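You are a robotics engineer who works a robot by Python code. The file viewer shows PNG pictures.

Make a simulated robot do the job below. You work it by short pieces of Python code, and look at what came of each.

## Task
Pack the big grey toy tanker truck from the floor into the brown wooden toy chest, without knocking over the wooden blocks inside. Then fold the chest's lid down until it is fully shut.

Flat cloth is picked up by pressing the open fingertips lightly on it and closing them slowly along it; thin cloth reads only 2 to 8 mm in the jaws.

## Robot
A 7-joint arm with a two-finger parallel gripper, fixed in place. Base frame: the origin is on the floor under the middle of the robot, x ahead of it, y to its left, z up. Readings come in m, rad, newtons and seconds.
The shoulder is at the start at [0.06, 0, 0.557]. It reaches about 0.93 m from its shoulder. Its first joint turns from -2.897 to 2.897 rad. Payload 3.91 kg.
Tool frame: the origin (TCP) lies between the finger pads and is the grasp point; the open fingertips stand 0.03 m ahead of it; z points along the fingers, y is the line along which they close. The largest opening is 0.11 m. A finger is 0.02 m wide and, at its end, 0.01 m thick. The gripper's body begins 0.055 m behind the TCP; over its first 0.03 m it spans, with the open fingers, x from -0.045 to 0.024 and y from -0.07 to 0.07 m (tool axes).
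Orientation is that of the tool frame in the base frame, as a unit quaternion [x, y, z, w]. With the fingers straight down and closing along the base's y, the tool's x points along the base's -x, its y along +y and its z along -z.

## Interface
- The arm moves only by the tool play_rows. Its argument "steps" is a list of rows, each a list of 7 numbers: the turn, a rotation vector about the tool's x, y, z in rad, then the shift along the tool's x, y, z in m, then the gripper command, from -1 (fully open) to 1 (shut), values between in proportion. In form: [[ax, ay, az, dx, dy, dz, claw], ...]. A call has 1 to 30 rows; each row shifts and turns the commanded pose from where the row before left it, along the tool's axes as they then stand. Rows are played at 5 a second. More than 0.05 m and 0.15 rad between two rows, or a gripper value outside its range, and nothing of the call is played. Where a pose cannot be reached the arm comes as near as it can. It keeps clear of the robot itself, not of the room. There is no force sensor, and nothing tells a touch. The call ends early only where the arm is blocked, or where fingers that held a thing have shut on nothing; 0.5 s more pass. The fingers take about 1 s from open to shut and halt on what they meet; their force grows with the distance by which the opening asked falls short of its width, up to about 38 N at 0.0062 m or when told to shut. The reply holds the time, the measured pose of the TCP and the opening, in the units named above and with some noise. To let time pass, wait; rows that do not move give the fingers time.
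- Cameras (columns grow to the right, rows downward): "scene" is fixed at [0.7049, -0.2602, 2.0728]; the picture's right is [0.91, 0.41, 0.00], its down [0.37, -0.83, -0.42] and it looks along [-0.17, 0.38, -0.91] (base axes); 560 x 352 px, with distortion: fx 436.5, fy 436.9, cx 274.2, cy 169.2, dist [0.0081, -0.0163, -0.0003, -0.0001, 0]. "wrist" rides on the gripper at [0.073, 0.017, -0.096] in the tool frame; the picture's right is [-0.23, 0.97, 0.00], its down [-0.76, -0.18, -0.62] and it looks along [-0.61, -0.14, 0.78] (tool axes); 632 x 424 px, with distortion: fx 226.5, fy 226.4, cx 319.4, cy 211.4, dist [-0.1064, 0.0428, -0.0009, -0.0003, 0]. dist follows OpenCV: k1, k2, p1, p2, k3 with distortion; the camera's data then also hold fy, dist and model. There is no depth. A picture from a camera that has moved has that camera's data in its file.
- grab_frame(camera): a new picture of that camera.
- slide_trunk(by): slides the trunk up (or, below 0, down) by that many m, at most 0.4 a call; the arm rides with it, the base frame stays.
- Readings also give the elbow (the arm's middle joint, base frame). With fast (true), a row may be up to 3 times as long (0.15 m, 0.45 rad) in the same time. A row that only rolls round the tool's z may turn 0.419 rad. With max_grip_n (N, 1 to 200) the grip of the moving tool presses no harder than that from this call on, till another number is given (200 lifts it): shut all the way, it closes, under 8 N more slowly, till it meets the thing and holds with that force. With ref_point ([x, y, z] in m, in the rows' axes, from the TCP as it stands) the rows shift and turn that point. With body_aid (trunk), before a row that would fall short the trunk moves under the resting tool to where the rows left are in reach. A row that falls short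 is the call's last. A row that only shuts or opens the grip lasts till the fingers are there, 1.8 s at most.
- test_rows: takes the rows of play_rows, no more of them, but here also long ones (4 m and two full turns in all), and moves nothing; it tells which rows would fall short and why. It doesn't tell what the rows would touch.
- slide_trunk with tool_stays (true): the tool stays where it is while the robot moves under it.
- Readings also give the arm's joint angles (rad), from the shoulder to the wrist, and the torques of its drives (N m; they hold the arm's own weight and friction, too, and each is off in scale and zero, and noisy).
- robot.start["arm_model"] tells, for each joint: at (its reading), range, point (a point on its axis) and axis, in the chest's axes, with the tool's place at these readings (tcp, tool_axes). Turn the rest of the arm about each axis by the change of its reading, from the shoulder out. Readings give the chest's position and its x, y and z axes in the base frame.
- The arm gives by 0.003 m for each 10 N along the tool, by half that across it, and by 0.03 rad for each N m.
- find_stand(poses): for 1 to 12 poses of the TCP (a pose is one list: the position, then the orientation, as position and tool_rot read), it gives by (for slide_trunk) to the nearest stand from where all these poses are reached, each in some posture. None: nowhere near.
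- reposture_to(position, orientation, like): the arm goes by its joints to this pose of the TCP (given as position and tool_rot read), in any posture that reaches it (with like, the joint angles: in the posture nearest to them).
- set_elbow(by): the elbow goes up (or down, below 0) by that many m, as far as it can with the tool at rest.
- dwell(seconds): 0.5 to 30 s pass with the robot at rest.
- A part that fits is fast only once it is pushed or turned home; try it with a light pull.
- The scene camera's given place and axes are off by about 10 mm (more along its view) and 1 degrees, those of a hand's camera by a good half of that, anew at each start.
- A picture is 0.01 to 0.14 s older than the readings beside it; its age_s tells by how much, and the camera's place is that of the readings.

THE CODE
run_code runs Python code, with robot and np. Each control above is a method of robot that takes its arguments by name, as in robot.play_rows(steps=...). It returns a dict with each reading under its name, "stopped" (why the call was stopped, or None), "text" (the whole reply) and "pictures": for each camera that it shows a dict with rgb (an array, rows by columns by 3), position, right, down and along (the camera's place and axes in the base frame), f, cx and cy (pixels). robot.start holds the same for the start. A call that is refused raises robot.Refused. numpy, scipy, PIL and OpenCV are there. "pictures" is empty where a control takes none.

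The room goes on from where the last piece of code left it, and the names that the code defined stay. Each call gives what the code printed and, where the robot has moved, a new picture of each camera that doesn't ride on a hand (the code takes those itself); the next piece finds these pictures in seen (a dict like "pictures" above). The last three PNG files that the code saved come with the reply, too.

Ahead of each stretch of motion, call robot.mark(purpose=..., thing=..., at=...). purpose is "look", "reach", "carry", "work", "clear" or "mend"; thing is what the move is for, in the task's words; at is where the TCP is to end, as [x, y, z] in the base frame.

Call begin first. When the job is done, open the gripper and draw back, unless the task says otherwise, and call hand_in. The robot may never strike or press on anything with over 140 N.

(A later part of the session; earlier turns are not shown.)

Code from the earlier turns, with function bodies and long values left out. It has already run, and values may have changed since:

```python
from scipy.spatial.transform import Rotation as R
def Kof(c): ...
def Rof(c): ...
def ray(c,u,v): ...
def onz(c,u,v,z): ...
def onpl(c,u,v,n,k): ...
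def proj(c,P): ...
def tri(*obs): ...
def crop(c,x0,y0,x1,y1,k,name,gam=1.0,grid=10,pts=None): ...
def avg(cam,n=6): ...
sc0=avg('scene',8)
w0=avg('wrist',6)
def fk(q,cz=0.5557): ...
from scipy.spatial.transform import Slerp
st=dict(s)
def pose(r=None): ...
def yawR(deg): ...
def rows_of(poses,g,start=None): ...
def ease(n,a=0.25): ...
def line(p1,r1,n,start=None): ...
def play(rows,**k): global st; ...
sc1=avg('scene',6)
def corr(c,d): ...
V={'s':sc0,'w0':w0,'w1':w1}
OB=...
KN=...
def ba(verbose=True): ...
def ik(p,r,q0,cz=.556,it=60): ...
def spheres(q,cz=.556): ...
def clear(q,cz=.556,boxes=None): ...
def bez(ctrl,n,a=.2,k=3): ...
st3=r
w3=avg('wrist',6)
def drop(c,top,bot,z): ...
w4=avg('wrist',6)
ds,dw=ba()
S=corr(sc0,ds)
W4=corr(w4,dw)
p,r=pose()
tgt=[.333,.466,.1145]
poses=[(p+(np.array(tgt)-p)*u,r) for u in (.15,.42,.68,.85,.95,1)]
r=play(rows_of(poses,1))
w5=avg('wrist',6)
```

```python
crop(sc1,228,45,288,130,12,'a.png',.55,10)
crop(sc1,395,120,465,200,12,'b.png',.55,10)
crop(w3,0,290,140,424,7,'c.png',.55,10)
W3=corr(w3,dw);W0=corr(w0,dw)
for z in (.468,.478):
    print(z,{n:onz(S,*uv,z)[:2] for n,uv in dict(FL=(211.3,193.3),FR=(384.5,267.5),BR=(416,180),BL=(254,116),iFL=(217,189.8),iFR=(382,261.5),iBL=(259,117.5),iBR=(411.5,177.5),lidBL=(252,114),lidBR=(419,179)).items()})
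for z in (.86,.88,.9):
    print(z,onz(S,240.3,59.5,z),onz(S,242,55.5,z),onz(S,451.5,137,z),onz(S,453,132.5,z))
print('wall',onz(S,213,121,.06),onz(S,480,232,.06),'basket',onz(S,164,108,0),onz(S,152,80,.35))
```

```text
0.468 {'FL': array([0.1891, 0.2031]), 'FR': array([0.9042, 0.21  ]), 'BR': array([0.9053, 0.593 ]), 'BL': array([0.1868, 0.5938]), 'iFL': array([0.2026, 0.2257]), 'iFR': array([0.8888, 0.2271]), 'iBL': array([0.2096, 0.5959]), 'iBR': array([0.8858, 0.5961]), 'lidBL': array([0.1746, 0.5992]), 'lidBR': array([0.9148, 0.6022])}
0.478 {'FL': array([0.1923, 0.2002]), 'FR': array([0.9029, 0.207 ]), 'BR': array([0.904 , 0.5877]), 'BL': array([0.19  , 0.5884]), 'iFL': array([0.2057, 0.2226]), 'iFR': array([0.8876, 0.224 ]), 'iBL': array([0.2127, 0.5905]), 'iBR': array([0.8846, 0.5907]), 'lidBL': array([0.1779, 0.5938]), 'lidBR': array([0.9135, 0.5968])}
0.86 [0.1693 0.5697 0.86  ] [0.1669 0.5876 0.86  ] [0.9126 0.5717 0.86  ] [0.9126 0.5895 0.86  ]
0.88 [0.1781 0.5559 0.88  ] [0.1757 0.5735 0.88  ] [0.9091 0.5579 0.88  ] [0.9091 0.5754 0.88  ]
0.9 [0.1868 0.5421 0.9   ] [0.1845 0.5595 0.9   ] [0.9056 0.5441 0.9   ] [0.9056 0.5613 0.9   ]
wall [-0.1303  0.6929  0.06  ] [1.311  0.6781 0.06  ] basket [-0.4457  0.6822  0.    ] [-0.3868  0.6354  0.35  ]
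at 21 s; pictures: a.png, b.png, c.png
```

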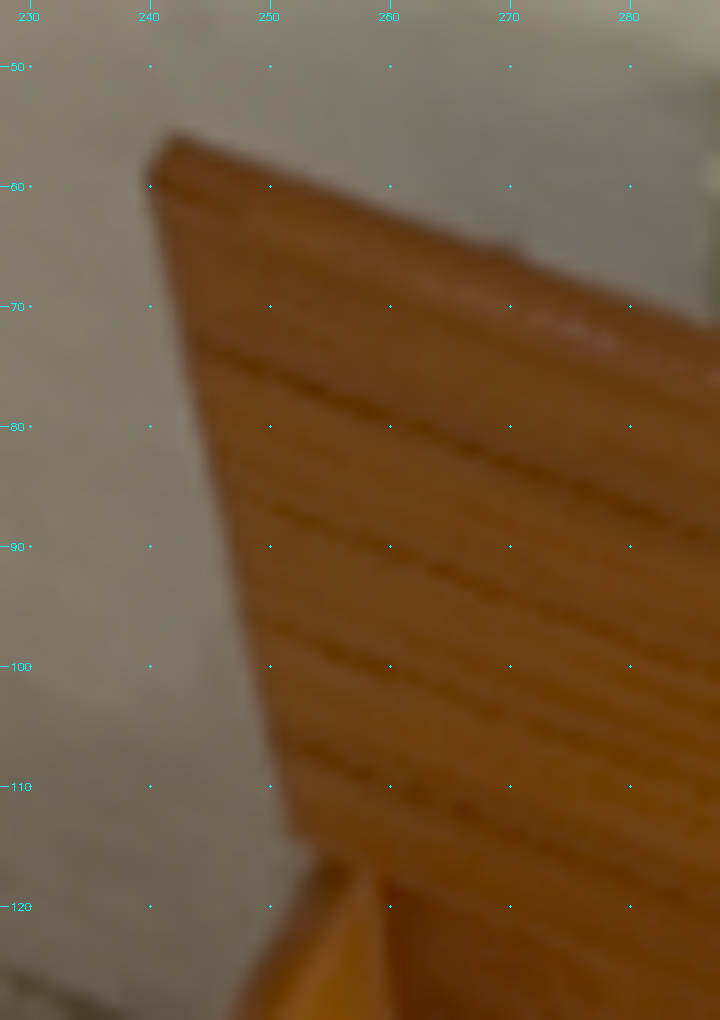

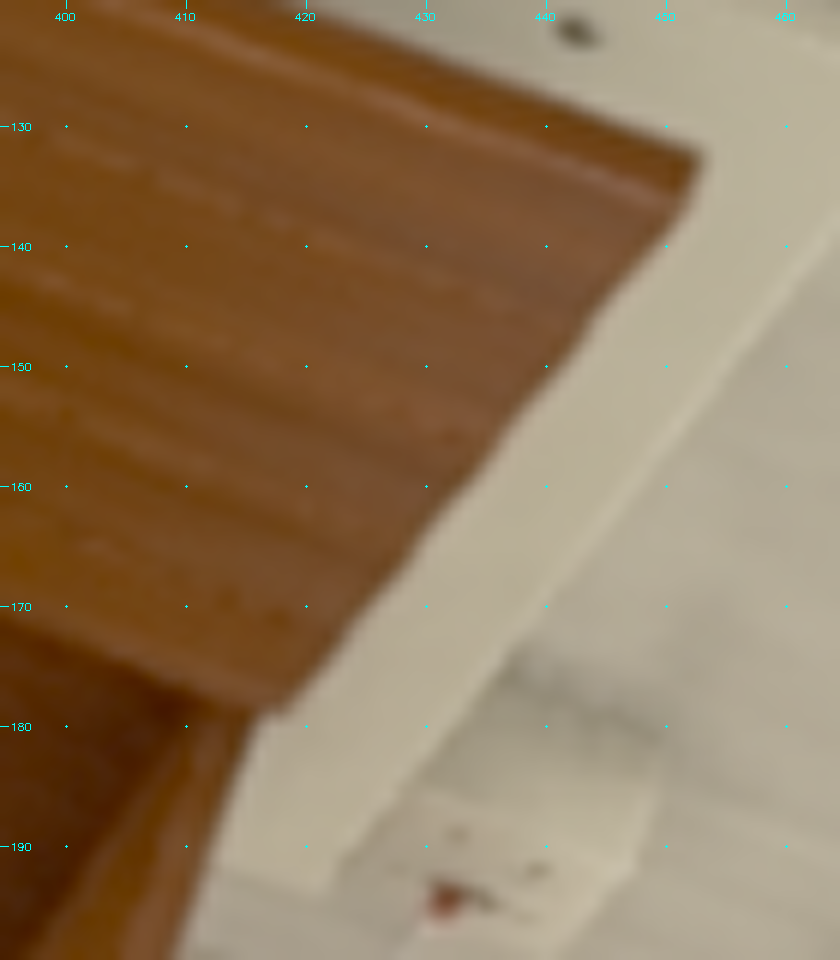

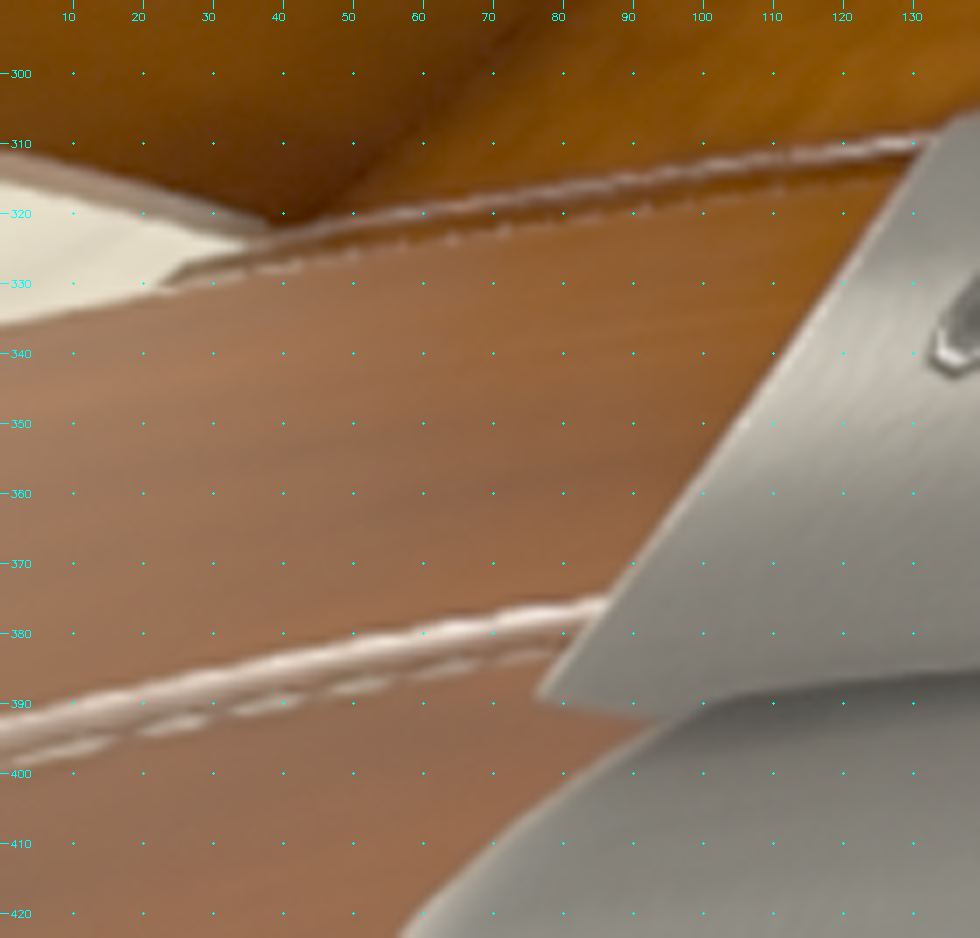

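```python
H=np.array([0,.612,.48])
def lidpose(th,rad,x,beta,sgn,n=0,H=H):
    t=np.radians(th);b=np.radians(beta)
    rh=np.array([0,-np.cos(t),np.sin(t)]);nh=np.array([0,np.sin(t),np.cos(t)])
    z=np.cos(b)*np.array([1,0,0])+np.sin(b)*rh;y=sgn*nh;xx=np.cross(y,z)
    return H+rh*rad+nh*n+[x,0,0],R.from_matrix(np.array([xx,y,z]).T)
q3=np.array(st3['joint angles'])
for cz in (.556,.63):
 for sgn in (1,-1):
  for beta in (0,15,30):
    q=q3.copy();a=(np.array([.3,.4,.62]),yawR(90));b=lidpose(83,.36,.11,beta,sgn)
    for pp,rr in line(b[0],b[1],20,start=a): q,e=ik(pp,rr,q,cz)
    print(cz,sgn,beta,'pre',q.round(2),round(e,4),fk(q,cz)[2][3])
    for i,th in enumerate(np.linspace(83,0,21)):
        q,e=ik(*lidpose(th,.36,.18,beta,sgn),q,cz)
        if i in(10,20): print('     ',q.round(2),round(e,4),fk(q,cz)[2][3])
    q,e=ik(*lidpose(0,.36,.11,beta,sgn),q,cz);print('   out',q.round(2),round(e,4))
for z in (1.0,1.2,1.3): print('head',z,onz(S,108,55,z),onz(S,95,138,z),onz(S,131,75,z),onz(S,120,120,z))
print('neck',[onz(S,157,190,z) for z in (.35,.4,.45)])
crop(sc1,50,30,240,310,4,'a.png',.7,20)
```

```text
0.556 1 0 pre [-1.57  0.64  0.5   1.1  -1.81  2.01  1.81] 0.0 [0.0426 0.249  0.8373]
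      [-1.38  0.11  0.46  2.22 -1.42  1.8   3.  ] 0.1837 [0.0575 0.0751 0.9249]
      [-2.86  1.77 -1.34  2.57  0.39  0.54  3.  ] 0.2712 [-0.2813  0.1357  0.4749]
   out [-2.86  1.74 -1.37  2.53  0.31  0.89  3.  ] 0.5874
0.556 1 15 pre [-1.66  0.64  0.28  1.21 -1.92  2.01  1.86] 0.0002 [0.0273 0.2505 0.8345]
      [-1.98  0.25 -0.24  2.15 -1.37  1.91  3.  ] 0.2428 [0.0165 0.1207 0.9098]
      [-2.86  1.82 -1.42  2.43  0.36  0.82  3.  ] 0.139 [-0.2775  0.1352  0.4594]
   out [-2.86  1.81 -1.44  2.38  0.31  1.08  3.  ] 0.3469
0.556 1 30 pre [-1.76  0.66  0.04  1.29 -2.01  2.01  1.92] 0.0002 [0.0083 0.2543 0.8282]
      [-2.7   0.94 -1.4   2.07 -0.98  1.39  3.  ] 0.0011 [-0.2013  0.1646  0.7709]
      [-2.84  1.86 -1.48  2.29  0.34  1.08  3.  ] 0.0 [-0.2709  0.1423  0.4478]
   out [-2.86  1.86 -1.5   2.24  0.31  1.3   3.  ] 0.146
0.556 -1 0 pre [-1.69  0.61  0.27  1.1  -1.68  1.93 -1.32] 0.0 [0.0216 0.2406 0.8425]
      [-1.51  0.1   0.32  2.22 -1.42  1.78  0.04] 0.0 [0.0524 0.0736 0.9251]
      [-1.63  0.69  0.28  2.57 -1.28  1.71  1.71] 0.0047 [0.0339 0.2642 0.8223]
   out [-1.76  0.72  0.38  2.48 -1.07  1.78  1.7 ] 0.0
0.556 -1 15 pre [-1.83  0.63 -0.01  1.21 -1.75  1.9  -1.25] 0.0 [-0.0041  0.2413  0.8373]
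      [-1.75  0.25  0.03  2.15 -1.4   1.97  0.12] 0.0 [0.0363 0.1244 0.9104]
      [-1.8   0.68  0.03  2.43 -1.06  1.6   1.55] 0.0 [-0.0005  0.257   0.8238]
   out [-1.91  0.7   0.12  2.35 -0.88  1.69  1.54] 0.0
0.556 -1 30 pre [-1.97  0.68 -0.3   1.29 -1.82  1.88 -1.18] 0.0 [-0.0318  0.2465  0.8248]
      [-2.13  0.42 -0.5   2.07 -1.3   2.    0.14] 0.0 [-0.0208  0.1635  0.8851]
      [-2.11  0.76 -0.42  2.29 -0.79  1.46  1.27] 0.0 [-0.0718  0.2508  0.8033]
   out [-2.21  0.76 -0.34  2.23 -0.63  1.58  1.28] 0.0
0.63 1 0 pre [-1.62  0.65  0.36  1.27 -1.66  1.96  2.03] 0.0 [0.0333 0.2528 0.9071]
      [-2.08  0.26 -0.3   2.3  -1.34  1.63  3.  ] 0.3906 [0.0051 0.1187 0.9829]
      [-2.86  1.88 -1.13  2.51  0.57  0.64  3.  ] 0.38 [-0.2689  0.1295  0.5012]
   out [-2.86  1.8  -1.16  2.46  0.47  0.91  3.  ] 0.6115
0.63 1 15 pre [-1.71  0.69  0.18  1.33 -1.79  2.01  2.06] 0.0001 [0.0156 0.2621 0.896 ]
      [-2.81  1.09 -1.43  2.2  -0.8   1.04  3.  ] 0.0 [-0.2431  0.1443  0.8   ]
      [-2.86  1.96 -1.25  2.36  0.55  0.91  3.  ] 0.2017 [-0.2589  0.1284  0.4774]
   out [-2.86  1.91 -1.27  2.31  0.48  1.13  3.  ] 0.3964
0.63 1 30 pre [-1.86  0.74 -0.11  1.38 -1.85  2.01  2.11] 0.0 [-0.0151  0.2695  0.8813]
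      [-2.67  1.21 -1.38  2.1  -0.75  1.23  3.  ] 0.0 [-0.2383  0.1916  0.7557]
      [-2.86  2.04 -1.36  2.22  0.54  1.18  3.  ] 0.0281 [-0.2482  0.1265  0.4555]
   out [-2.86  2.01 -1.37  2.17  0.49  1.38  3.  ] 0.1951
0.63 -1 0 pre [-1.6   0.65  0.39  1.27 -1.68  1.98 -1.11] 0.0 [0.0372 0.254  0.9063]
      [-1.4   0.27  0.45  2.3  -1.41  1.82  0.29] 0.0 [0.0656 0.1339 0.9816]
      [-1.58  0.97  0.3   2.48 -1.32  1.75  1.91] 0.0 [0.0467 0.329  0.8112]
   out [-1.7   1.    0.42  2.4  -1.13  1.81  1.9 ] 0.0
0.63 -1 15 pre [-1.78  0.68  0.07  1.33 -1.73  1.96 -1.07] 0.0 [0.0025 0.2583 0.8972]
      [-1.67  0.4   0.12  2.2  -1.33  1.96  0.35] 0.0 [0.038  0.1792 0.9601]
      [-1.74  0.92  0.08  2.35 -1.09  1.57  1.71] 0.0 [0.0035 0.3153 0.8267]
   out [-1.85  0.93  0.18  2.28 -0.91  1.65  1.71] 0.0
0.63 -1 30 pre [-1.94  0.75 -0.25  1.38 -1.77  1.95 -1.01] 0.0 [-0.0336  0.2657  0.8791]
      [-2.    0.56 -0.35  2.1  -1.2   1.97  0.34] 0.0 [-0.0232  0.2125  0.929 ]
      [-2.    0.96 -0.28  2.22 -0.78  1.4   1.41] 0.0 [-0.0655  0.3012  0.8167]
   out [-2.09  0.95 -0.2   2.16 -0.63  1.51  1.42] 0.0
head 1.0 [-0.1502  0.3202  1.    ] [-0.0183  0.0593  1.    ] [-0.0439  0.2853  1.    ] [0.0132 0.1382 1.    ]
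head 1.2 [0.0085 0.2111 1.2   ] [ 0.1158 -0.0011  1.2   ] [0.095  0.1828 1.2   ] [0.1415 0.0631 1.2   ]
head 1.3 [0.0879 0.1566 1.3   ] [ 0.1828 -0.0312  1.3   ] [0.1644 0.1315 1.3   ] [0.2056 0.0256 1.3   ]
neck [array([-0.0667,  0.1544,  0.35  ]), array([-0.0444,  0.1423,  0.4   ]), array([-0.0221,  0.1301,  0.45  ])]
at 21 s; pictures: a.png
```

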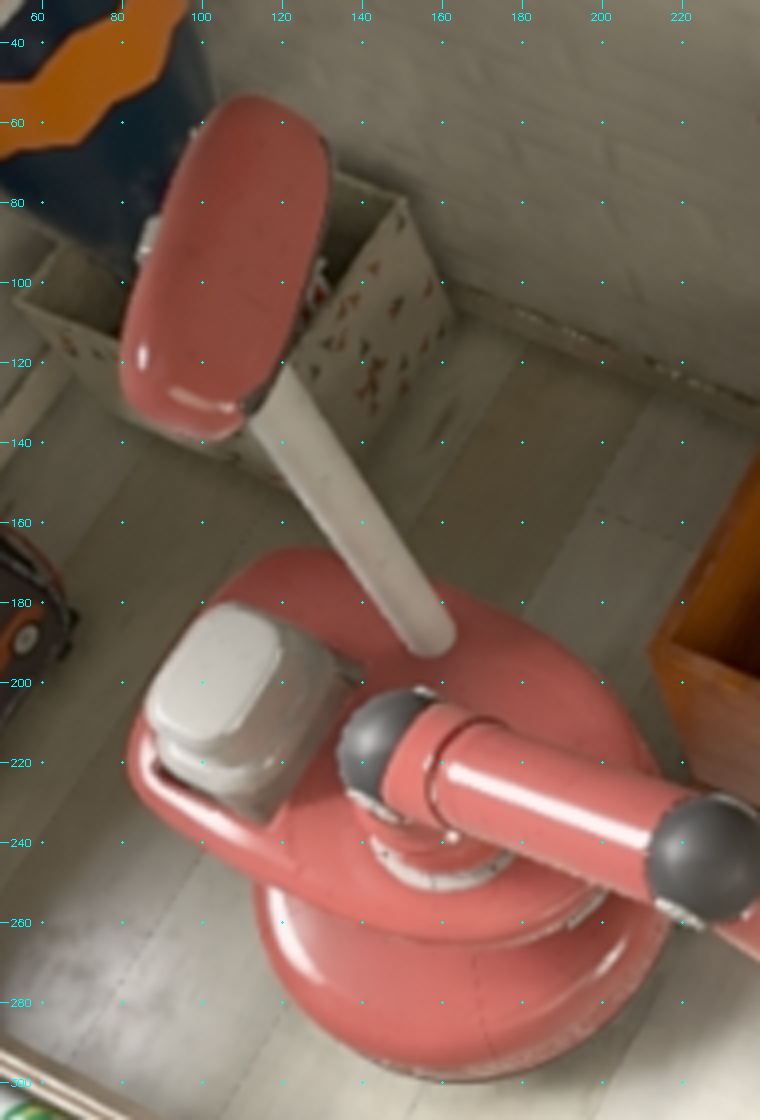

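```python
def trial(beta0,beta1,rad):
    ps=[(np.array([.333,.44,.35]),yawR(90)),(np.array([.33,.41,.56]),yawR(90))]
    b=lidpose(83,rad,.125,beta0,-1,n=-.08)
    sl=Slerp([0,1],R.concatenate([yawR(90),b[1]]))
    print('rot',np.degrees((b[1]*yawR(90).inv()).as_rotvec()))
    mid=R.from_euler('y',-45,degrees=True)*yawR(150)
    ps+=[(np.array([.25,.42,.70]),mid),b,lidpose(83,rad,.125,beta0,-1)]
    for th in np.linspace(83,0,10): ps.append(lidpose(th,rad,.172,beta1+(beta0-beta1)*th/83,-1))
    ps.append(lidpose(0,rad,.125,beta1,-1))
    t=robot.test_rows(steps=rows_of(ps,0));print(beta0,beta1,rad,t)
for a in [(0,0,.34),(8,8,.35),(15,15,.36),(0,0,.30),(-15,10,.36)]: trial(*a)
```

```text
rot [-64.0985 -72.4502  64.0985]
0 0 0.34 {'stopped': None, 'text': 'every row is in reach', 'every row is in reach': '', 'pictures': {}}
rot [-70.0178 -77.8813  59.7604]
8 8 0.35 {'stopped': None, 'text': 'every row is in reach', 'every row is in reach': '', 'pictures': {}}
rot [-75.1326 -82.532   55.6686]
15 15 0.36 {'stopped': None, 'text': 'every row is in reach', 'every row is in reach': '', 'pictures': {}}
rot [-64.0985 -72.4502  64.0985]
0 0 0.3 {'stopped': None, 'text': 'every row is in reach', 'every row is in reach': '', 'pictures': {}}
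rot [-52.8195 -61.9692  71.2874]
-15 10 0.36 {'stopped': None, 'text': 'every row is in reach', 'every row is in reach': '', 'pictures': {}}
at 21 s; pictures: scene
```

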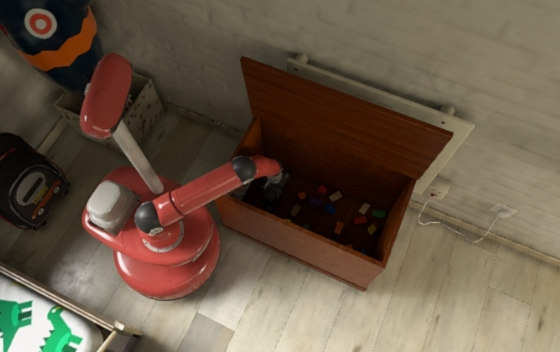

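```python
p,r=pose()
G=1-2*.072/.11
P,u=bez([p,[.333,.467,.28],[.333,.43,.44],[.33,.41,.55]],12,a=.28)
rows=[[0,0,0,0,0,0,G]]+rows_of([(a,yawR(90)) for a in P],G)
robot.mark(purpose='clear',thing='big grey toy tanker truck',at=[.33,.41,.55])
r=play(rows); st6=r
w6=avg('wrist',6); sc6=avg('scene',6)
crop(w6,0,0,632,424,2,'a.png',.55,40)
```

```text
None | t: 24.7
position: [0.3275, 0.4095, 0.5444]
tool_rot: [0.708, -0.706, 0.0, -0.001]
opening: 0.0719
joint angles: [-0.538, 0.414, 0.583, 1.742, -0.258, 1.058, -0.365]
joint torques: [-0.42, -16.06, 2.1, -7.61, 0.01, 0.12, 0.03]
elbow: [0.2056, 0.1102, 0.8853]
joints allow a turn about the tool's z of: [3.665, -3.316]
trunk travel left (down, up): [-0.112, 0.078]
chest position: [0.0009, 0.0019, 0.5578]
chest axes: [[1.0, 0.0, -0.0014], [0.0, 1.0, -0.0032], [0.0014, 0.0032, 1.0]]
at 25 s; pictures: scene, a.png
```

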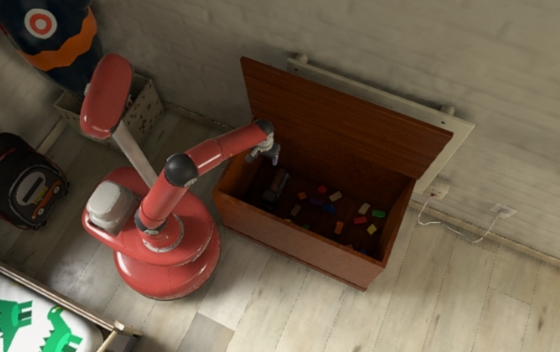

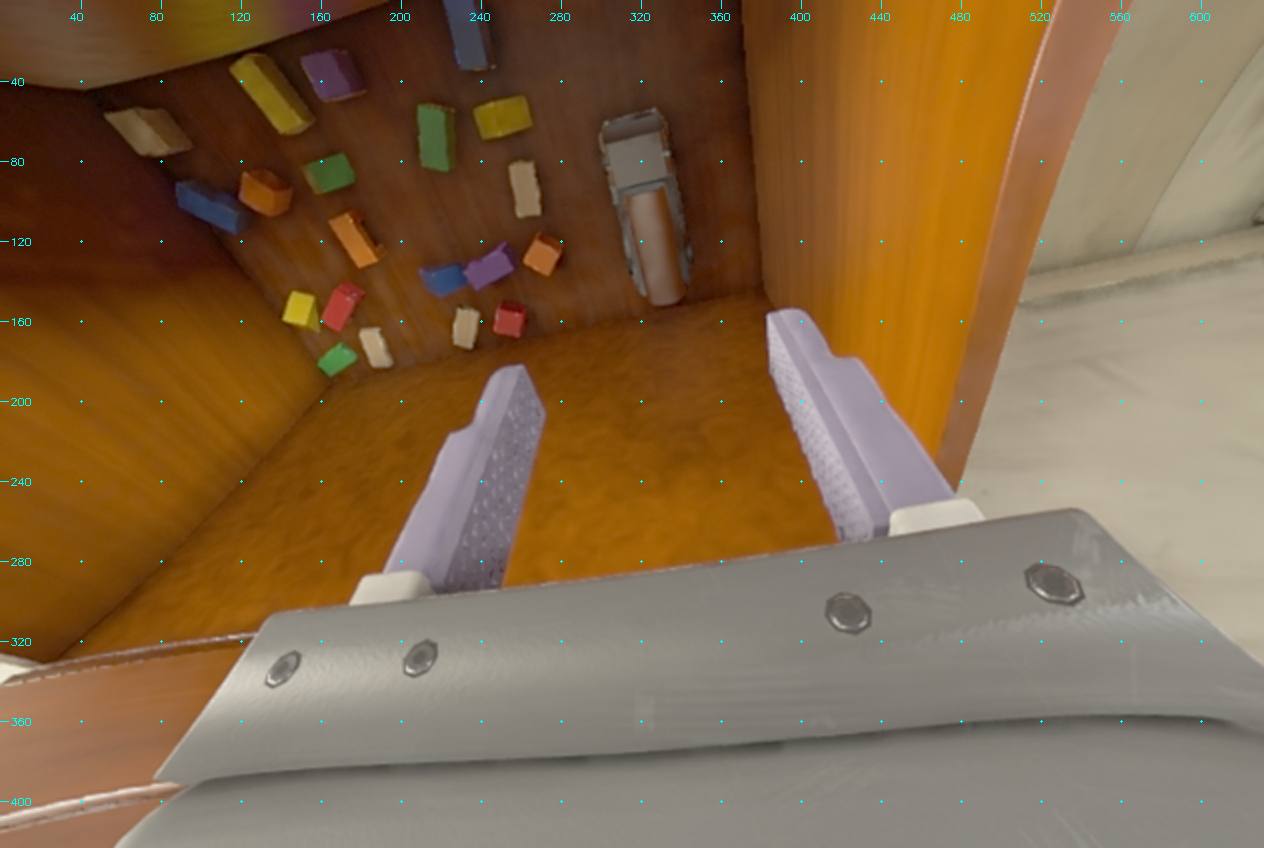

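```python
def sph2(q,op=.072):
    pp,Rm,_,_=fk(q);o=spheres(q)
    for z in (-.04,-.02,0,.02):
        for y in (-1,1): o.append(('finger',pp+Rm@[0,y*(op/2+.007),z],.014))
    return o
def clear2(q,th=83):
    t=np.radians(th);rh=np.array([0,-np.cos(t),np.sin(t)]);nh=np.array([0,np.sin(t),np.cos(t)])
    best={}
    for n,c,rad in sph2(q):
        l=np.array([c[0],(c-H)@rh,(c-H)@nh])
        D={'lid':np.linalg.norm(l-np.clip(l,[.172,0,-.012],[.915,.42,.012])),'wall':.69-c[1],'left':np.linalg.norm(c-np.clip(c,[.183,.205,0],[.203,.63,.472])),'mast':np.hypot(c[0]+.05,c[1]-.145)-.025}
        for b,d in D.items():
            if b not in best or d-rad<best[b][0]: best[b]=(round(float(d-rad),3),n)
    return best
p,r=pose()
b=lidpose(83,.345,.11,8,-1)
P,u=bez([p,[.30,.40,.63],[.20,.41,.76],[.10,.47,.81],b[0]],21,a=.25)
sl=Slerp([0,1],R.concatenate([r,b[1]]));uu=np.r_[ease(19,.2),1,1].clip(0,1)
poses=[(a,sl(v)) for a,v in zip(P,uu)]
q=np.array(st['joint angles'])
for a,bb in poses:
    q,e=ik(a,bb,q);print(a.round(2),q.round(2),clear2(q))
rows=rows_of(poses,G);A=np.array(rows);print(np.linalg.norm(A[:,:3],axis=1).max(),np.linalg.norm(A[:,3:6],axis=1).max())
print(robot.test_rows(steps=rows)['text'])
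```

```text
[0.33 0.41 0.55] [-0.56  0.42  0.58  1.72 -0.28  1.08 -0.35] {'lid': (0.106, 'fore'), 'wall': (0.229, 'body'), 'left': (0.084, 'finger'), 'mast': (0.099, 'upper')}
[0.32 0.41 0.56] [-0.6   0.41  0.57  1.71 -0.33  1.13 -0.34] {'lid': (0.098, 'fore'), 'wall': (0.224, 'fore'), 'left': (0.087, 'finger'), 'mast': (0.099, 'upper')}
[0.32 0.41 0.58] [-0.65  0.39  0.56  1.69 -0.41  1.2  -0.33] {'lid': (0.086, 'fore'), 'wall': (0.213, 'fore'), 'left': (0.093, 'finger'), 'mast': (0.099, 'upper')}
[0.31 0.41 0.6 ] [-0.71  0.37  0.56  1.67 -0.49  1.29 -0.32] {'lid': (0.073, 'fore'), 'wall': (0.202, 'fore'), 'left': (0.103, 'finger'), 'mast': (0.099, 'upper')}
[0.3  0.4  0.62] [-0.77  0.35  0.57  1.65 -0.57  1.39 -0.32] {'lid': (0.061, 'fore'), 'wall': (0.192, 'fore'), 'left': (0.117, 'finger'), 'mast': (0.098, 'upper')}
[0.28 0.41 0.64] [-0.83  0.33  0.57  1.63 -0.66  1.48 -0.33] {'lid': (0.05, 'fore'), 'wall': (0.183, 'fore'), 'left': (0.133, 'finger'), 'mast': (0.096, 'upper')}
[0.27 0.41 0.66] [-0.89  0.33  0.58  1.62 -0.74  1.58 -0.35] {'lid': (0.041, 'fore'), 'wall': (0.175, 'fore'), 'left': (0.15, 'finger'), 'mast': (0.094, 'upper')}
[0.25 0.41 0.68] [-0.96  0.33  0.59  1.6  -0.82  1.67 -0.37] {'lid': (0.043, 'fore'), 'wall': (0.167, 'fore'), 'left': (0.168, 'finger'), 'mast': (0.091, 'upper')}
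[0.24 0.41 0.7 ] [-1.02  0.33  0.61  1.58 -0.9   1.77 -0.4 ] {'lid': (0.049, 'body'), 'wall': (0.162, 'fore'), 'left': (0.187, 'finger'), 'mast': (0.086, 'elbow')}
[0.22 0.42 0.72] [-1.09  0.34  0.62  1.57 -0.99  1.85 -0.45] {'lid': (0.04, 'body'), 'wall': (0.157, 'fore'), 'left': (0.196, 'upper'), 'mast': (0.078, 'elbow')}
[0.2  0.42 0.74] [-1.15  0.36  0.62  1.55 -1.08  1.94 -0.5 ] {'lid': (0.034, 'body'), 'wall': (0.153, 'fore'), 'left': (0.196, 'upper'), 'mast': (0.07, 'elbow')}
[0.18 0.43 0.76] [-1.23  0.38  0.61  1.54 -1.17  2.01 -0.57] {'lid': (0.038, 'body'), 'wall': (0.15, 'fore'), 'left': (0.196, 'upper'), 'mast': (0.061, 'elbow')}
[0.16 0.44 0.77] [-1.44  0.37  0.41  1.52 -1.22  2.01 -0.68] {'lid': (0.05, 'body'), 'wall': (0.144, 'body'), 'left': (0.196, 'upper'), 'mast': (0.035, 'elbow')}
[0.14 0.45 0.78] [-1.6   0.39  0.25  1.49 -1.29  2.01 -0.78] {'lid': (0.056, 'finger'), 'wall': (0.133, 'body'), 'left': (0.196, 'upper'), 'mast': (0.014, 'elbow')}
[0.13 0.47 0.8 ] [-1.7   0.42  0.17  1.46 -1.38  2.01 -0.89] {'lid': (0.041, 'finger'), 'wall': (0.119, 'body'), 'left': (0.196, 'upper'), 'mast': (0.003, 'elbow')}
[0.12 0.49 0.81] [-1.73  0.46  0.16  1.43 -1.49  2.   -0.99] {'lid': (0.026, 'finger'), 'wall': (0.101, 'body'), 'left': (0.196, 'upper'), 'mast': (0.002, 'elbow')}
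[0.11 0.52 0.81] [-1.75  0.5   0.15  1.38 -1.59  1.98 -1.09] {'lid': (0.024, 'finger'), 'wall': (0.082, 'body'), 'left': (0.196, 'upper'), 'mast': (-0.001, 'upper')}
[0.11 0.54 0.82] [-1.76  0.54  0.14  1.33 -1.66  1.95 -1.16] {'lid': (0.029, 'finger'), 'wall': (0.064, 'body'), 'left': (0.196, 'upper'), 'mast': (-0.002, 'upper')}
[0.11 0.55 0.82] [-1.76  0.58  0.13  1.26 -1.69  1.93 -1.21] {'lid': (0.032, 'finger'), 'wall': (0.048, 'body'), 'left': (0.195, 'upper'), 'mast': (-0.003, 'upper')}
[0.11 0.57 0.82] [-1.76  0.62  0.12  1.21 -1.7   1.92 -1.24] {'lid': (0.036, 'finger'), 'wall': (0.037, 'body'), 'left': (0.194, 'upper'), 'mast': (-0.002, 'upper')}
[0.11 0.57 0.82] [-1.76  0.63  0.12  1.18 -1.71  1.91 -1.25] {'lid': (0.038, 'finger'), 'wall': (0.033, 'body'), 'left': (0.194, 'upper'), 'mast': (-0.003, 'upper')}
0.1292144375167505 0.026100305641389047
every row is in reach
at 25 s; pictures: scene
```

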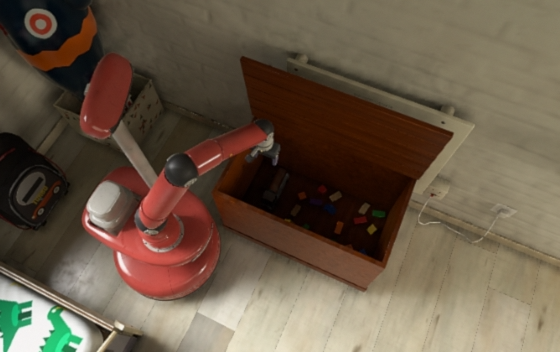

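```python
from scipy.spatial.transform import RotationSpline
print([onz(S,154.5,188,z) for z in (.33,.36,.39)])
p,r=pose()
b=lidpose(83,.345,.12,8,-1,n=-.055)
rb=R.from_euler('z',14,degrees=True)*b[1]
P,u=bez([p,[.305,.40,.63],[.21,.42,.76],[.135,.46,.81],b[0]],19,a=.25)
sl=Slerp([0,1],R.concatenate([r,rb]));uu=ease(19,.22).clip(0,1)
poses=[(a,R.from_euler('x',12*np.sin(np.pi*v),degrees=True)*sl(v)) for a,v in zip(P,uu)]
q=np.array(st['joint angles'])
for a,bb in poses:
    q,e=ik(a,bb,q);print(a.round(2),q.round(2),clear2(q))
rows=rows_of(poses,G);A=np.array(rows);print(np.linalg.norm(A[:,:3],axis=1).max(),np.linalg.norm(A[:,3:6],axis=1).max())
print(robot.test_rows(steps=rows)['text'])
```

```text
[array([-0.0903,  0.1628,  0.33  ]), array([-0.0767,  0.1554,  0.36  ]), array([-0.0631,  0.1481,  0.39  ])]
[0.33 0.41 0.55] [-0.55  0.42  0.58  1.73 -0.28  1.07 -0.36] {'lid': (0.108, 'fore'), 'wall': (0.23, 'body'), 'left': (0.084, 'finger'), 'mast': (0.099, 'upper')}
[0.32 0.41 0.56] [-0.57  0.39  0.58  1.74 -0.32  1.08 -0.36] {'lid': (0.106, 'fore'), 'wall': (0.228, 'body'), 'left': (0.088, 'finger'), 'mast': (0.099, 'upper')}
[0.32 0.41 0.58] [-0.61  0.34  0.58  1.74 -0.38  1.1  -0.36] {'lid': (0.102, 'fore'), 'wall': (0.226, 'body'), 'left': (0.095, 'finger'), 'mast': (0.099, 'upper')}
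[0.31 0.41 0.6 ] [-0.65  0.3   0.58  1.75 -0.46  1.13 -0.35] {'lid': (0.098, 'fore'), 'wall': (0.222, 'body'), 'left': (0.105, 'finger'), 'mast': (0.099, 'upper')}
[0.3  0.41 0.62] [-0.7   0.25  0.59  1.76 -0.55  1.17 -0.33] {'lid': (0.093, 'fore'), 'wall': (0.218, 'body'), 'left': (0.118, 'finger'), 'mast': (0.099, 'upper')}
[0.29 0.41 0.64] [-0.75  0.22  0.6   1.76 -0.64  1.23 -0.32] {'lid': (0.089, 'fore'), 'wall': (0.213, 'body'), 'left': (0.133, 'finger'), 'mast': (0.098, 'upper')}
[0.27 0.41 0.66] [-0.81  0.2   0.61  1.76 -0.74  1.29 -0.3 ] {'lid': (0.083, 'body'), 'wall': (0.208, 'body'), 'left': (0.148, 'finger'), 'mast': (0.09, 'elbow')}
[0.26 0.41 0.69] [-0.87  0.19  0.63  1.75 -0.84  1.37 -0.3 ] {'lid': (0.075, 'body'), 'wall': (0.202, 'body'), 'left': (0.165, 'finger'), 'mast': (0.082, 'elbow')}
[0.25 0.42 0.71] [-0.93  0.19  0.64  1.74 -0.94  1.46 -0.3 ] {'lid': (0.066, 'body'), 'wall': (0.195, 'body'), 'left': (0.182, 'finger'), 'mast': (0.076, 'elbow')}
[0.23 0.42 0.72] [-0.99  0.21  0.66  1.73 -1.04  1.56 -0.32] {'lid': (0.058, 'body'), 'wall': (0.187, 'body'), 'left': (0.196, 'upper'), 'mast': (0.07, 'elbow')}
[0.21 0.43 0.74] [-1.05  0.22  0.68  1.71 -1.14  1.65 -0.37] {'lid': (0.05, 'body'), 'wall': (0.18, 'body'), 'left': (0.196, 'upper'), 'mast': (0.064, 'elbow')}
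[0.2  0.43 0.76] [-1.11  0.25  0.69  1.7  -1.24  1.75 -0.43] {'lid': (0.051, 'body'), 'wall': (0.172, 'body'), 'left': (0.196, 'upper'), 'mast': (0.059, 'elbow')}
[0.18 0.44 0.78] [-1.17  0.28  0.7   1.69 -1.35  1.83 -0.52] {'lid': (0.058, 'body'), 'wall': (0.163, 'body'), 'left': (0.196, 'upper'), 'mast': (0.054, 'elbow')}
[0.16 0.45 0.79] [-1.23  0.31  0.7   1.68 -1.46  1.89 -0.62] {'lid': (0.056, 'finger'), 'wall': (0.153, 'body'), 'left': (0.196, 'upper'), 'mast': (0.049, 'elbow')}
[0.15 0.47 0.8 ] [-1.28  0.34  0.69  1.66 -1.58  1.93 -0.75] {'lid': (0.038, 'finger'), 'wall': (0.141, 'body'), 'left': (0.196, 'upper'), 'mast': (0.046, 'elbow')}
[0.13 0.48 0.81] [-1.32  0.37  0.68  1.66 -1.69  1.93 -0.87] {'lid': (0.025, 'finger'), 'wall': (0.129, 'body'), 'left': (0.196, 'upper'), 'mast': (0.043, 'elbow')}
[0.12 0.5  0.81] [-1.34  0.39  0.67  1.66 -1.78  1.91 -0.98] {'lid': (0.023, 'finger'), 'wall': (0.118, 'body'), 'left': (0.196, 'upper'), 'mast': (0.043, 'elbow')}
[0.12 0.51 0.82] [-1.35  0.4   0.66  1.66 -1.83  1.89 -1.04] {'lid': (0.027, 'finger'), 'wall': (0.111, 'body'), 'left': (0.196, 'upper'), 'mast': (0.043, 'elbow')}
[0.12 0.52 0.82] [-1.36  0.4   0.66  1.66 -1.85  1.88 -1.07] {'lid': (0.029, 'finger'), 'wall': (0.109, 'body'), 'left': (0.196, 'upper'), 'mast': (0.043, 'elbow')}
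0.15871856112543686 0.02504760389642237
every row is in reach
at 25 s; pictures: scene
```

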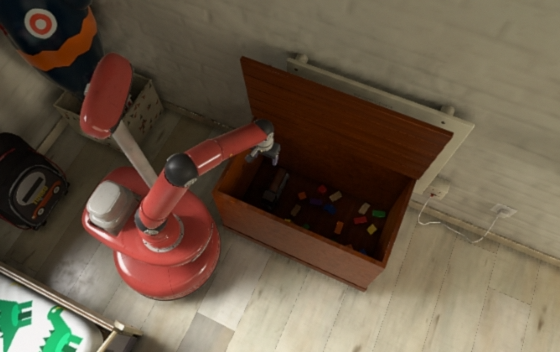

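```python
P,u=bez([p,[.305,.40,.63],[.21,.42,.76],[.13,.455,.81],b[0]],21,a=.25)
uu=ease(21,.22).clip(0,1)
poses=[(a,R.from_euler('x',12*np.sin(np.pi*v),degrees=True)*sl(v)) for a,v in zip(P,uu)]
rows=rows_of(poses,G)
robot.mark(purpose='reach',thing="the chest's lid",at=[.172,.57,.822])
r=play(rows); st7=r
w7=avg('wrist',6); sc7=avg('scene',6)
crop(w7,0,0,632,424,2,'a.png',.7,40)
crop(sc7,60,30,330,270,4,'b.png',.7,20)
```

```text
None | t: 29.9
position: [0.1192, 0.5164, 0.8154]
tool_rot: [0.654, 0.034, 0.745, -0.13]
opening: 0.0719
joint angles: [-1.449, 0.375, 0.531, 1.667, -1.813, 1.847, -1.052]
joint torques: [0.48, -16.58, 1.52, -7.22, -0.95, 0.37, 0.0]
elbow: [0.0616, 0.1684, 0.8918]
joints allow a turn about the tool's z of: [4.014, -1.92]
trunk travel left (down, up): [-0.112, 0.078]
chest position: [-0.0003, 0.0014, 0.5574]
chest axes: [[1.0, 0.0, 0.0007], [0.0, 1.0, -0.0037], [-0.0007, 0.0037, 1.0]]
at 30 s; pictures: scene, a.png, b.png
```

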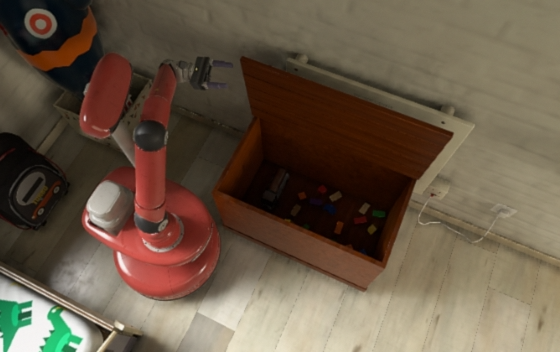

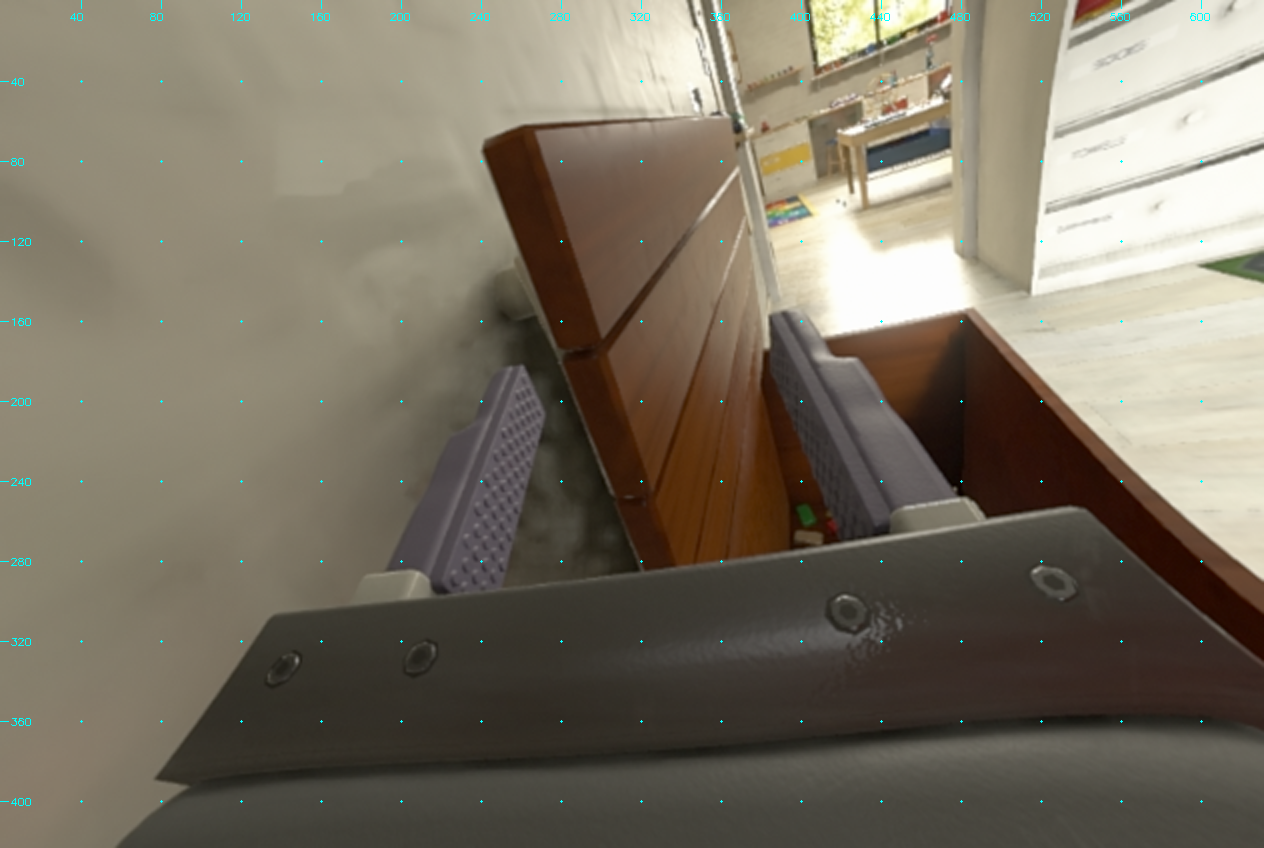

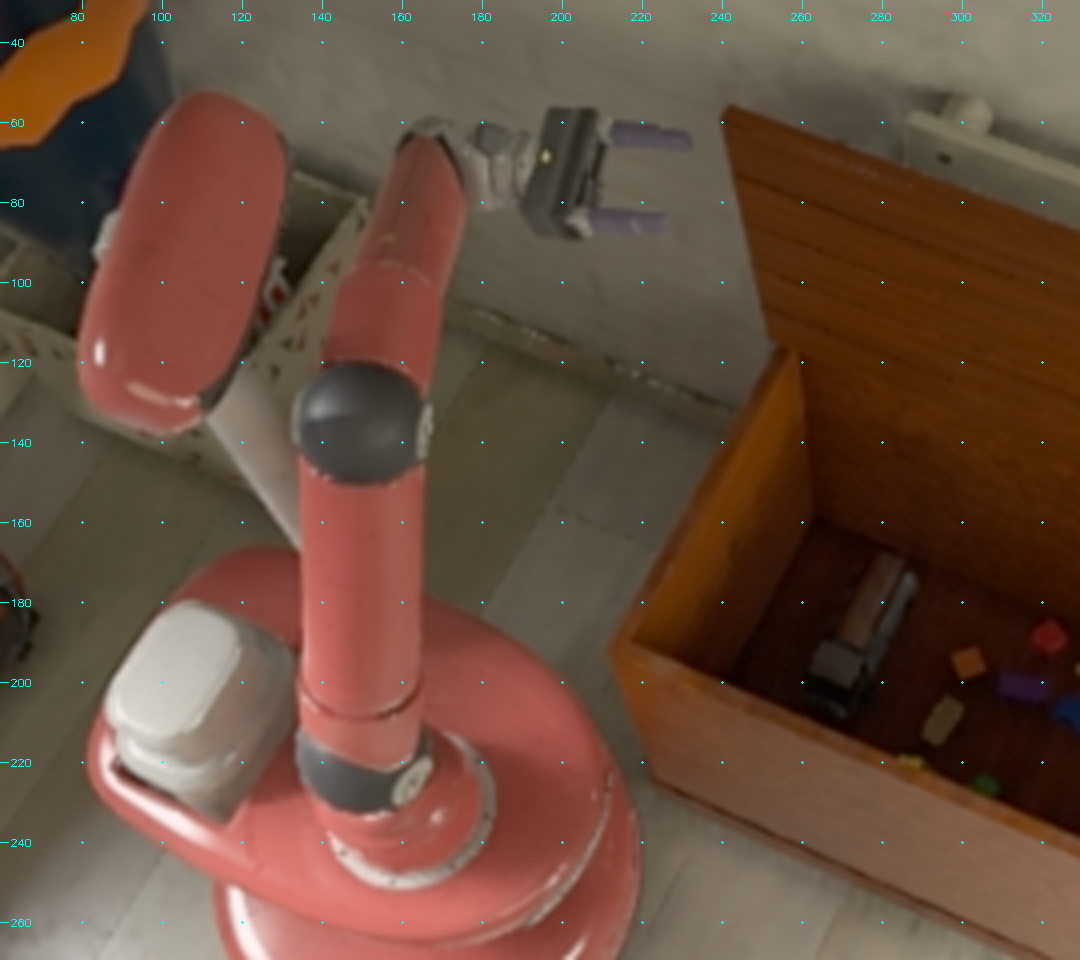

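```python
V['w7']=w7;V['w6']=w6
p7,r7=pose(st7)
KN+= [('s',p7+r7.apply([0,-.041,.03]),(232,64.5),.7),('s',p7+r7.apply([0,.041,.03]),(226.7,85),.7)]
OB['FR'][1]['w7']=(486,154.3)
OB['lidTLi']=(None,{'s':(239.6,59.3),'w7':(265,61.5)})
OB['lidTLo']=(None,{'s':(241.8,55.2),'w7':(240,72)})
OB['lidTRi']=(None,{'s':(451.8,137),'w7':(365.5,58)})
OB['gr1']=(None,{'s':(243,72.5),'w7':(302.5,174.5)})
OB['gr2']=(None,{'s':(245.5,84.7),'w7':(325.5,248)})
OB['green'][1]['w7']=(402.5,257)
OB['green'][1]['w6']=(167.5,180);OB['orange'][1]['w6']=(269.5,129);OB['plank'][1]['w6']=(262,94.5)
ds,dw=ba()
S=corr(sc0,ds);W7=corr(w7,dw);W3=corr(w3,dw);W0=corr(w0,dw);W6=corr(w6,dw)
print(proj(S,[k[1] for k in KN]))
print('lidBR',tri((S,418.5,179),(W3,22,330.5)))
crop(w7,225,45,395,295,4,'a.png',.6,20)
```

```text
[-0.0061  0.014  -0.0005 -0.0061  0.004  -0.0011] [ 0.009  -0.0047 -0.0025 -0.0033 -0.0042  0.0084  0.0002] rms 0.8309972677825239 8.0339810729519
A [ 0.2521 -0.1973  0.    ]
B [ 0.4458 -0.1979 -0.0003]
C [ 0.4465 -0.305  -0.    ]
D [ 0.6392 -0.3066 -0.0002]
E [0.9224 0.2059 0.0002]
knot [ 0.9634 -0.0458  0.    ]
FR [0.9043 0.2067 0.4699]
cab1 [ 0.5089 -0.0243  0.0737]
cab2 [0.5085 0.0277 0.0768]
tank [ 0.6478 -0.0013  0.0745]
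orange [0.4742 0.4926 0.0784]
wood [0.6215 0.5672 0.0574]
purple [0.5458 0.4921 0.0769]
wood2 [0.7738 0.5662 0.0527]
red2 [0.7749 0.492  0.0736]
green [0.8456 0.5683 0.0527]
cab3 [ 0.4669 -0.027   0.0669]
arch [0.6953 0.4148 0.0758]
yel [0.8417 0.4793 0.055 ]
red [0.5502 0.5673 0.0787]
plank [0.4708 0.4167 0.0562]
lidTLi [0.1843 0.5462 0.8966]
lidTLo [0.1829 0.5654 0.8976]
lidTRi [0.9104 0.545  0.8929]
gr1 [0.1862 0.554  0.8155]
gr2 [0.1862 0.5621 0.7361]
[[198.5092 244.3038]
 [217.5704 208.9812]
 [194.1873 198.5911]
 [263.0463 128.6876]
 [231.7744  64.7367]
 [226.7951  85.0736]]
lidBR (array([0.9124, 0.6002, 0.4783]), [0.0063, 0.0063])
at 30 s; pictures: a.png
```

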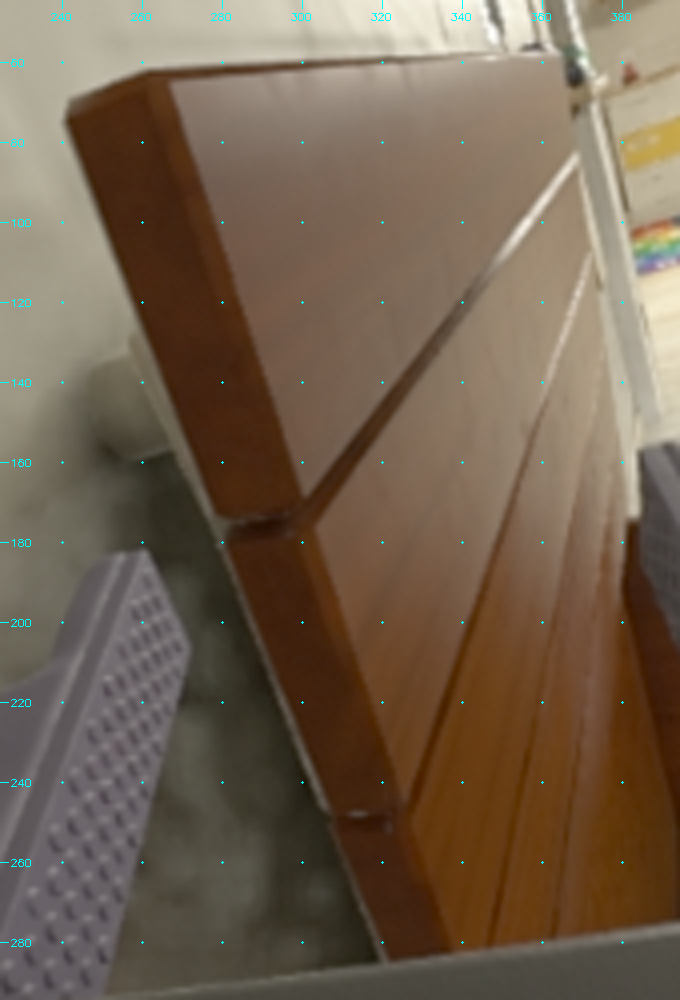

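```python
H2=np.array([0,.608,.491])
def LP(th,x=.18,rad=.365,beta=10,n=-.010): return lidpose(th,rad,x,beta,-1,n=n,H=H2)
p,r=pose();b=LP(84)
P,u=bez([p,[.115,.548,.838],[.135,.560,.846],b[0]],8,a=.3)
sl=Slerp([0,1],R.concatenate([r,b[1]]));uu=ease(8,.3).clip(0,1)
poses=[(a,sl(v)) for a,v in zip(P,uu)]
q=np.array(st['joint angles'])
for a,bb in poses:
    q,e=ik(a,bb,q);print(a.round(3),q.round(2),a+bb.apply([0,-.036,.03]),a+bb.apply([0,.036,.03]))
arc=[LP(t) for t in np.linspace(84,2,12)[1:]]+[LP(2,x=.12)]
t=robot.test_rows(steps=rows_of(poses+arc,G))['text'];print(t)
if 'every row' in t:
    robot.mark(purpose='reach',thing="the chest's lid",at=[float(x) for x in b[0]])
    r=play(rows_of(poses,G)); st8=r
    w8=avg('wrist',6); sc8=avg('scene',4)
    crop(w8,0,0,632,424,2,'a.png',.7,40)
    crop(sc8,150,20,300,140,7,'b.png',.7,20)
```

```text
[0.119 0.52  0.818] [-1.46  0.4   0.52  1.63 -1.82  1.85 -1.08] [0.1397 0.5615 0.8269] [0.1559 0.4919 0.8183]
[0.119 0.531 0.826] [-1.47  0.44  0.51  1.55 -1.84  1.88 -1.12] [0.1413 0.5713 0.8344] [0.1554 0.5011 0.826 ]
[0.124 0.543 0.834] [-1.49  0.48  0.5   1.46 -1.86  1.9  -1.18] [0.1474 0.5822 0.843 ] [0.1588 0.5116 0.8349]
[0.134 0.552 0.841] [-1.49  0.51  0.48  1.39 -1.88  1.9  -1.22] [0.1591 0.5903 0.8502] [0.1677 0.5193 0.8422]
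[0.148 0.557 0.846] [-1.48  0.53  0.46  1.33 -1.89  1.9  -1.26] [0.1742 0.5944 0.8552] [0.1801 0.5231 0.8474]
[0.162 0.559 0.85 ] [-1.47  0.55  0.44  1.3  -1.9   1.91 -1.28] [0.1904 0.5957 0.8588] [0.1936 0.5242 0.8511]
[0.175 0.56  0.852] [-1.46  0.56  0.43  1.27 -1.91  1.91 -1.3 ] [0.2042 0.5955 0.8611] [0.2051 0.5239 0.8535]
[0.18  0.56  0.853] [-1.46  0.57  0.42  1.26 -1.91  1.91 -1.3 ] [0.2095 0.5952 0.8619] [0.2095 0.5236 0.8544]
every row is in reach
None | t: 32.0
position: [0.1802, 0.5583, 0.853]
tool_rot: [0.643, -0.04, 0.764, -0.032]
opening: 0.0719
joint angles: [-1.545, 0.536, 0.272, 1.276, -1.826, 1.861, -1.279]
joint torques: [0.34, -20.41, 0.64, -7.53, -1.03, 0.14, 0.02]
elbow: [0.0596, 0.2259, 0.8634]
joints allow a turn about the tool's z of: [4.189, -1.745]
trunk travel left (down, up): [-0.112, 0.078]
chest position: [-0.0002, 0.0018, 0.5571]
chest axes: [[1.0, 0.0, 0.0005], [0.0, 1.0, -0.0043], [-0.0005, 0.0043, 1.0]]
at 32 s; pictures: scene, a.png, b.png
```

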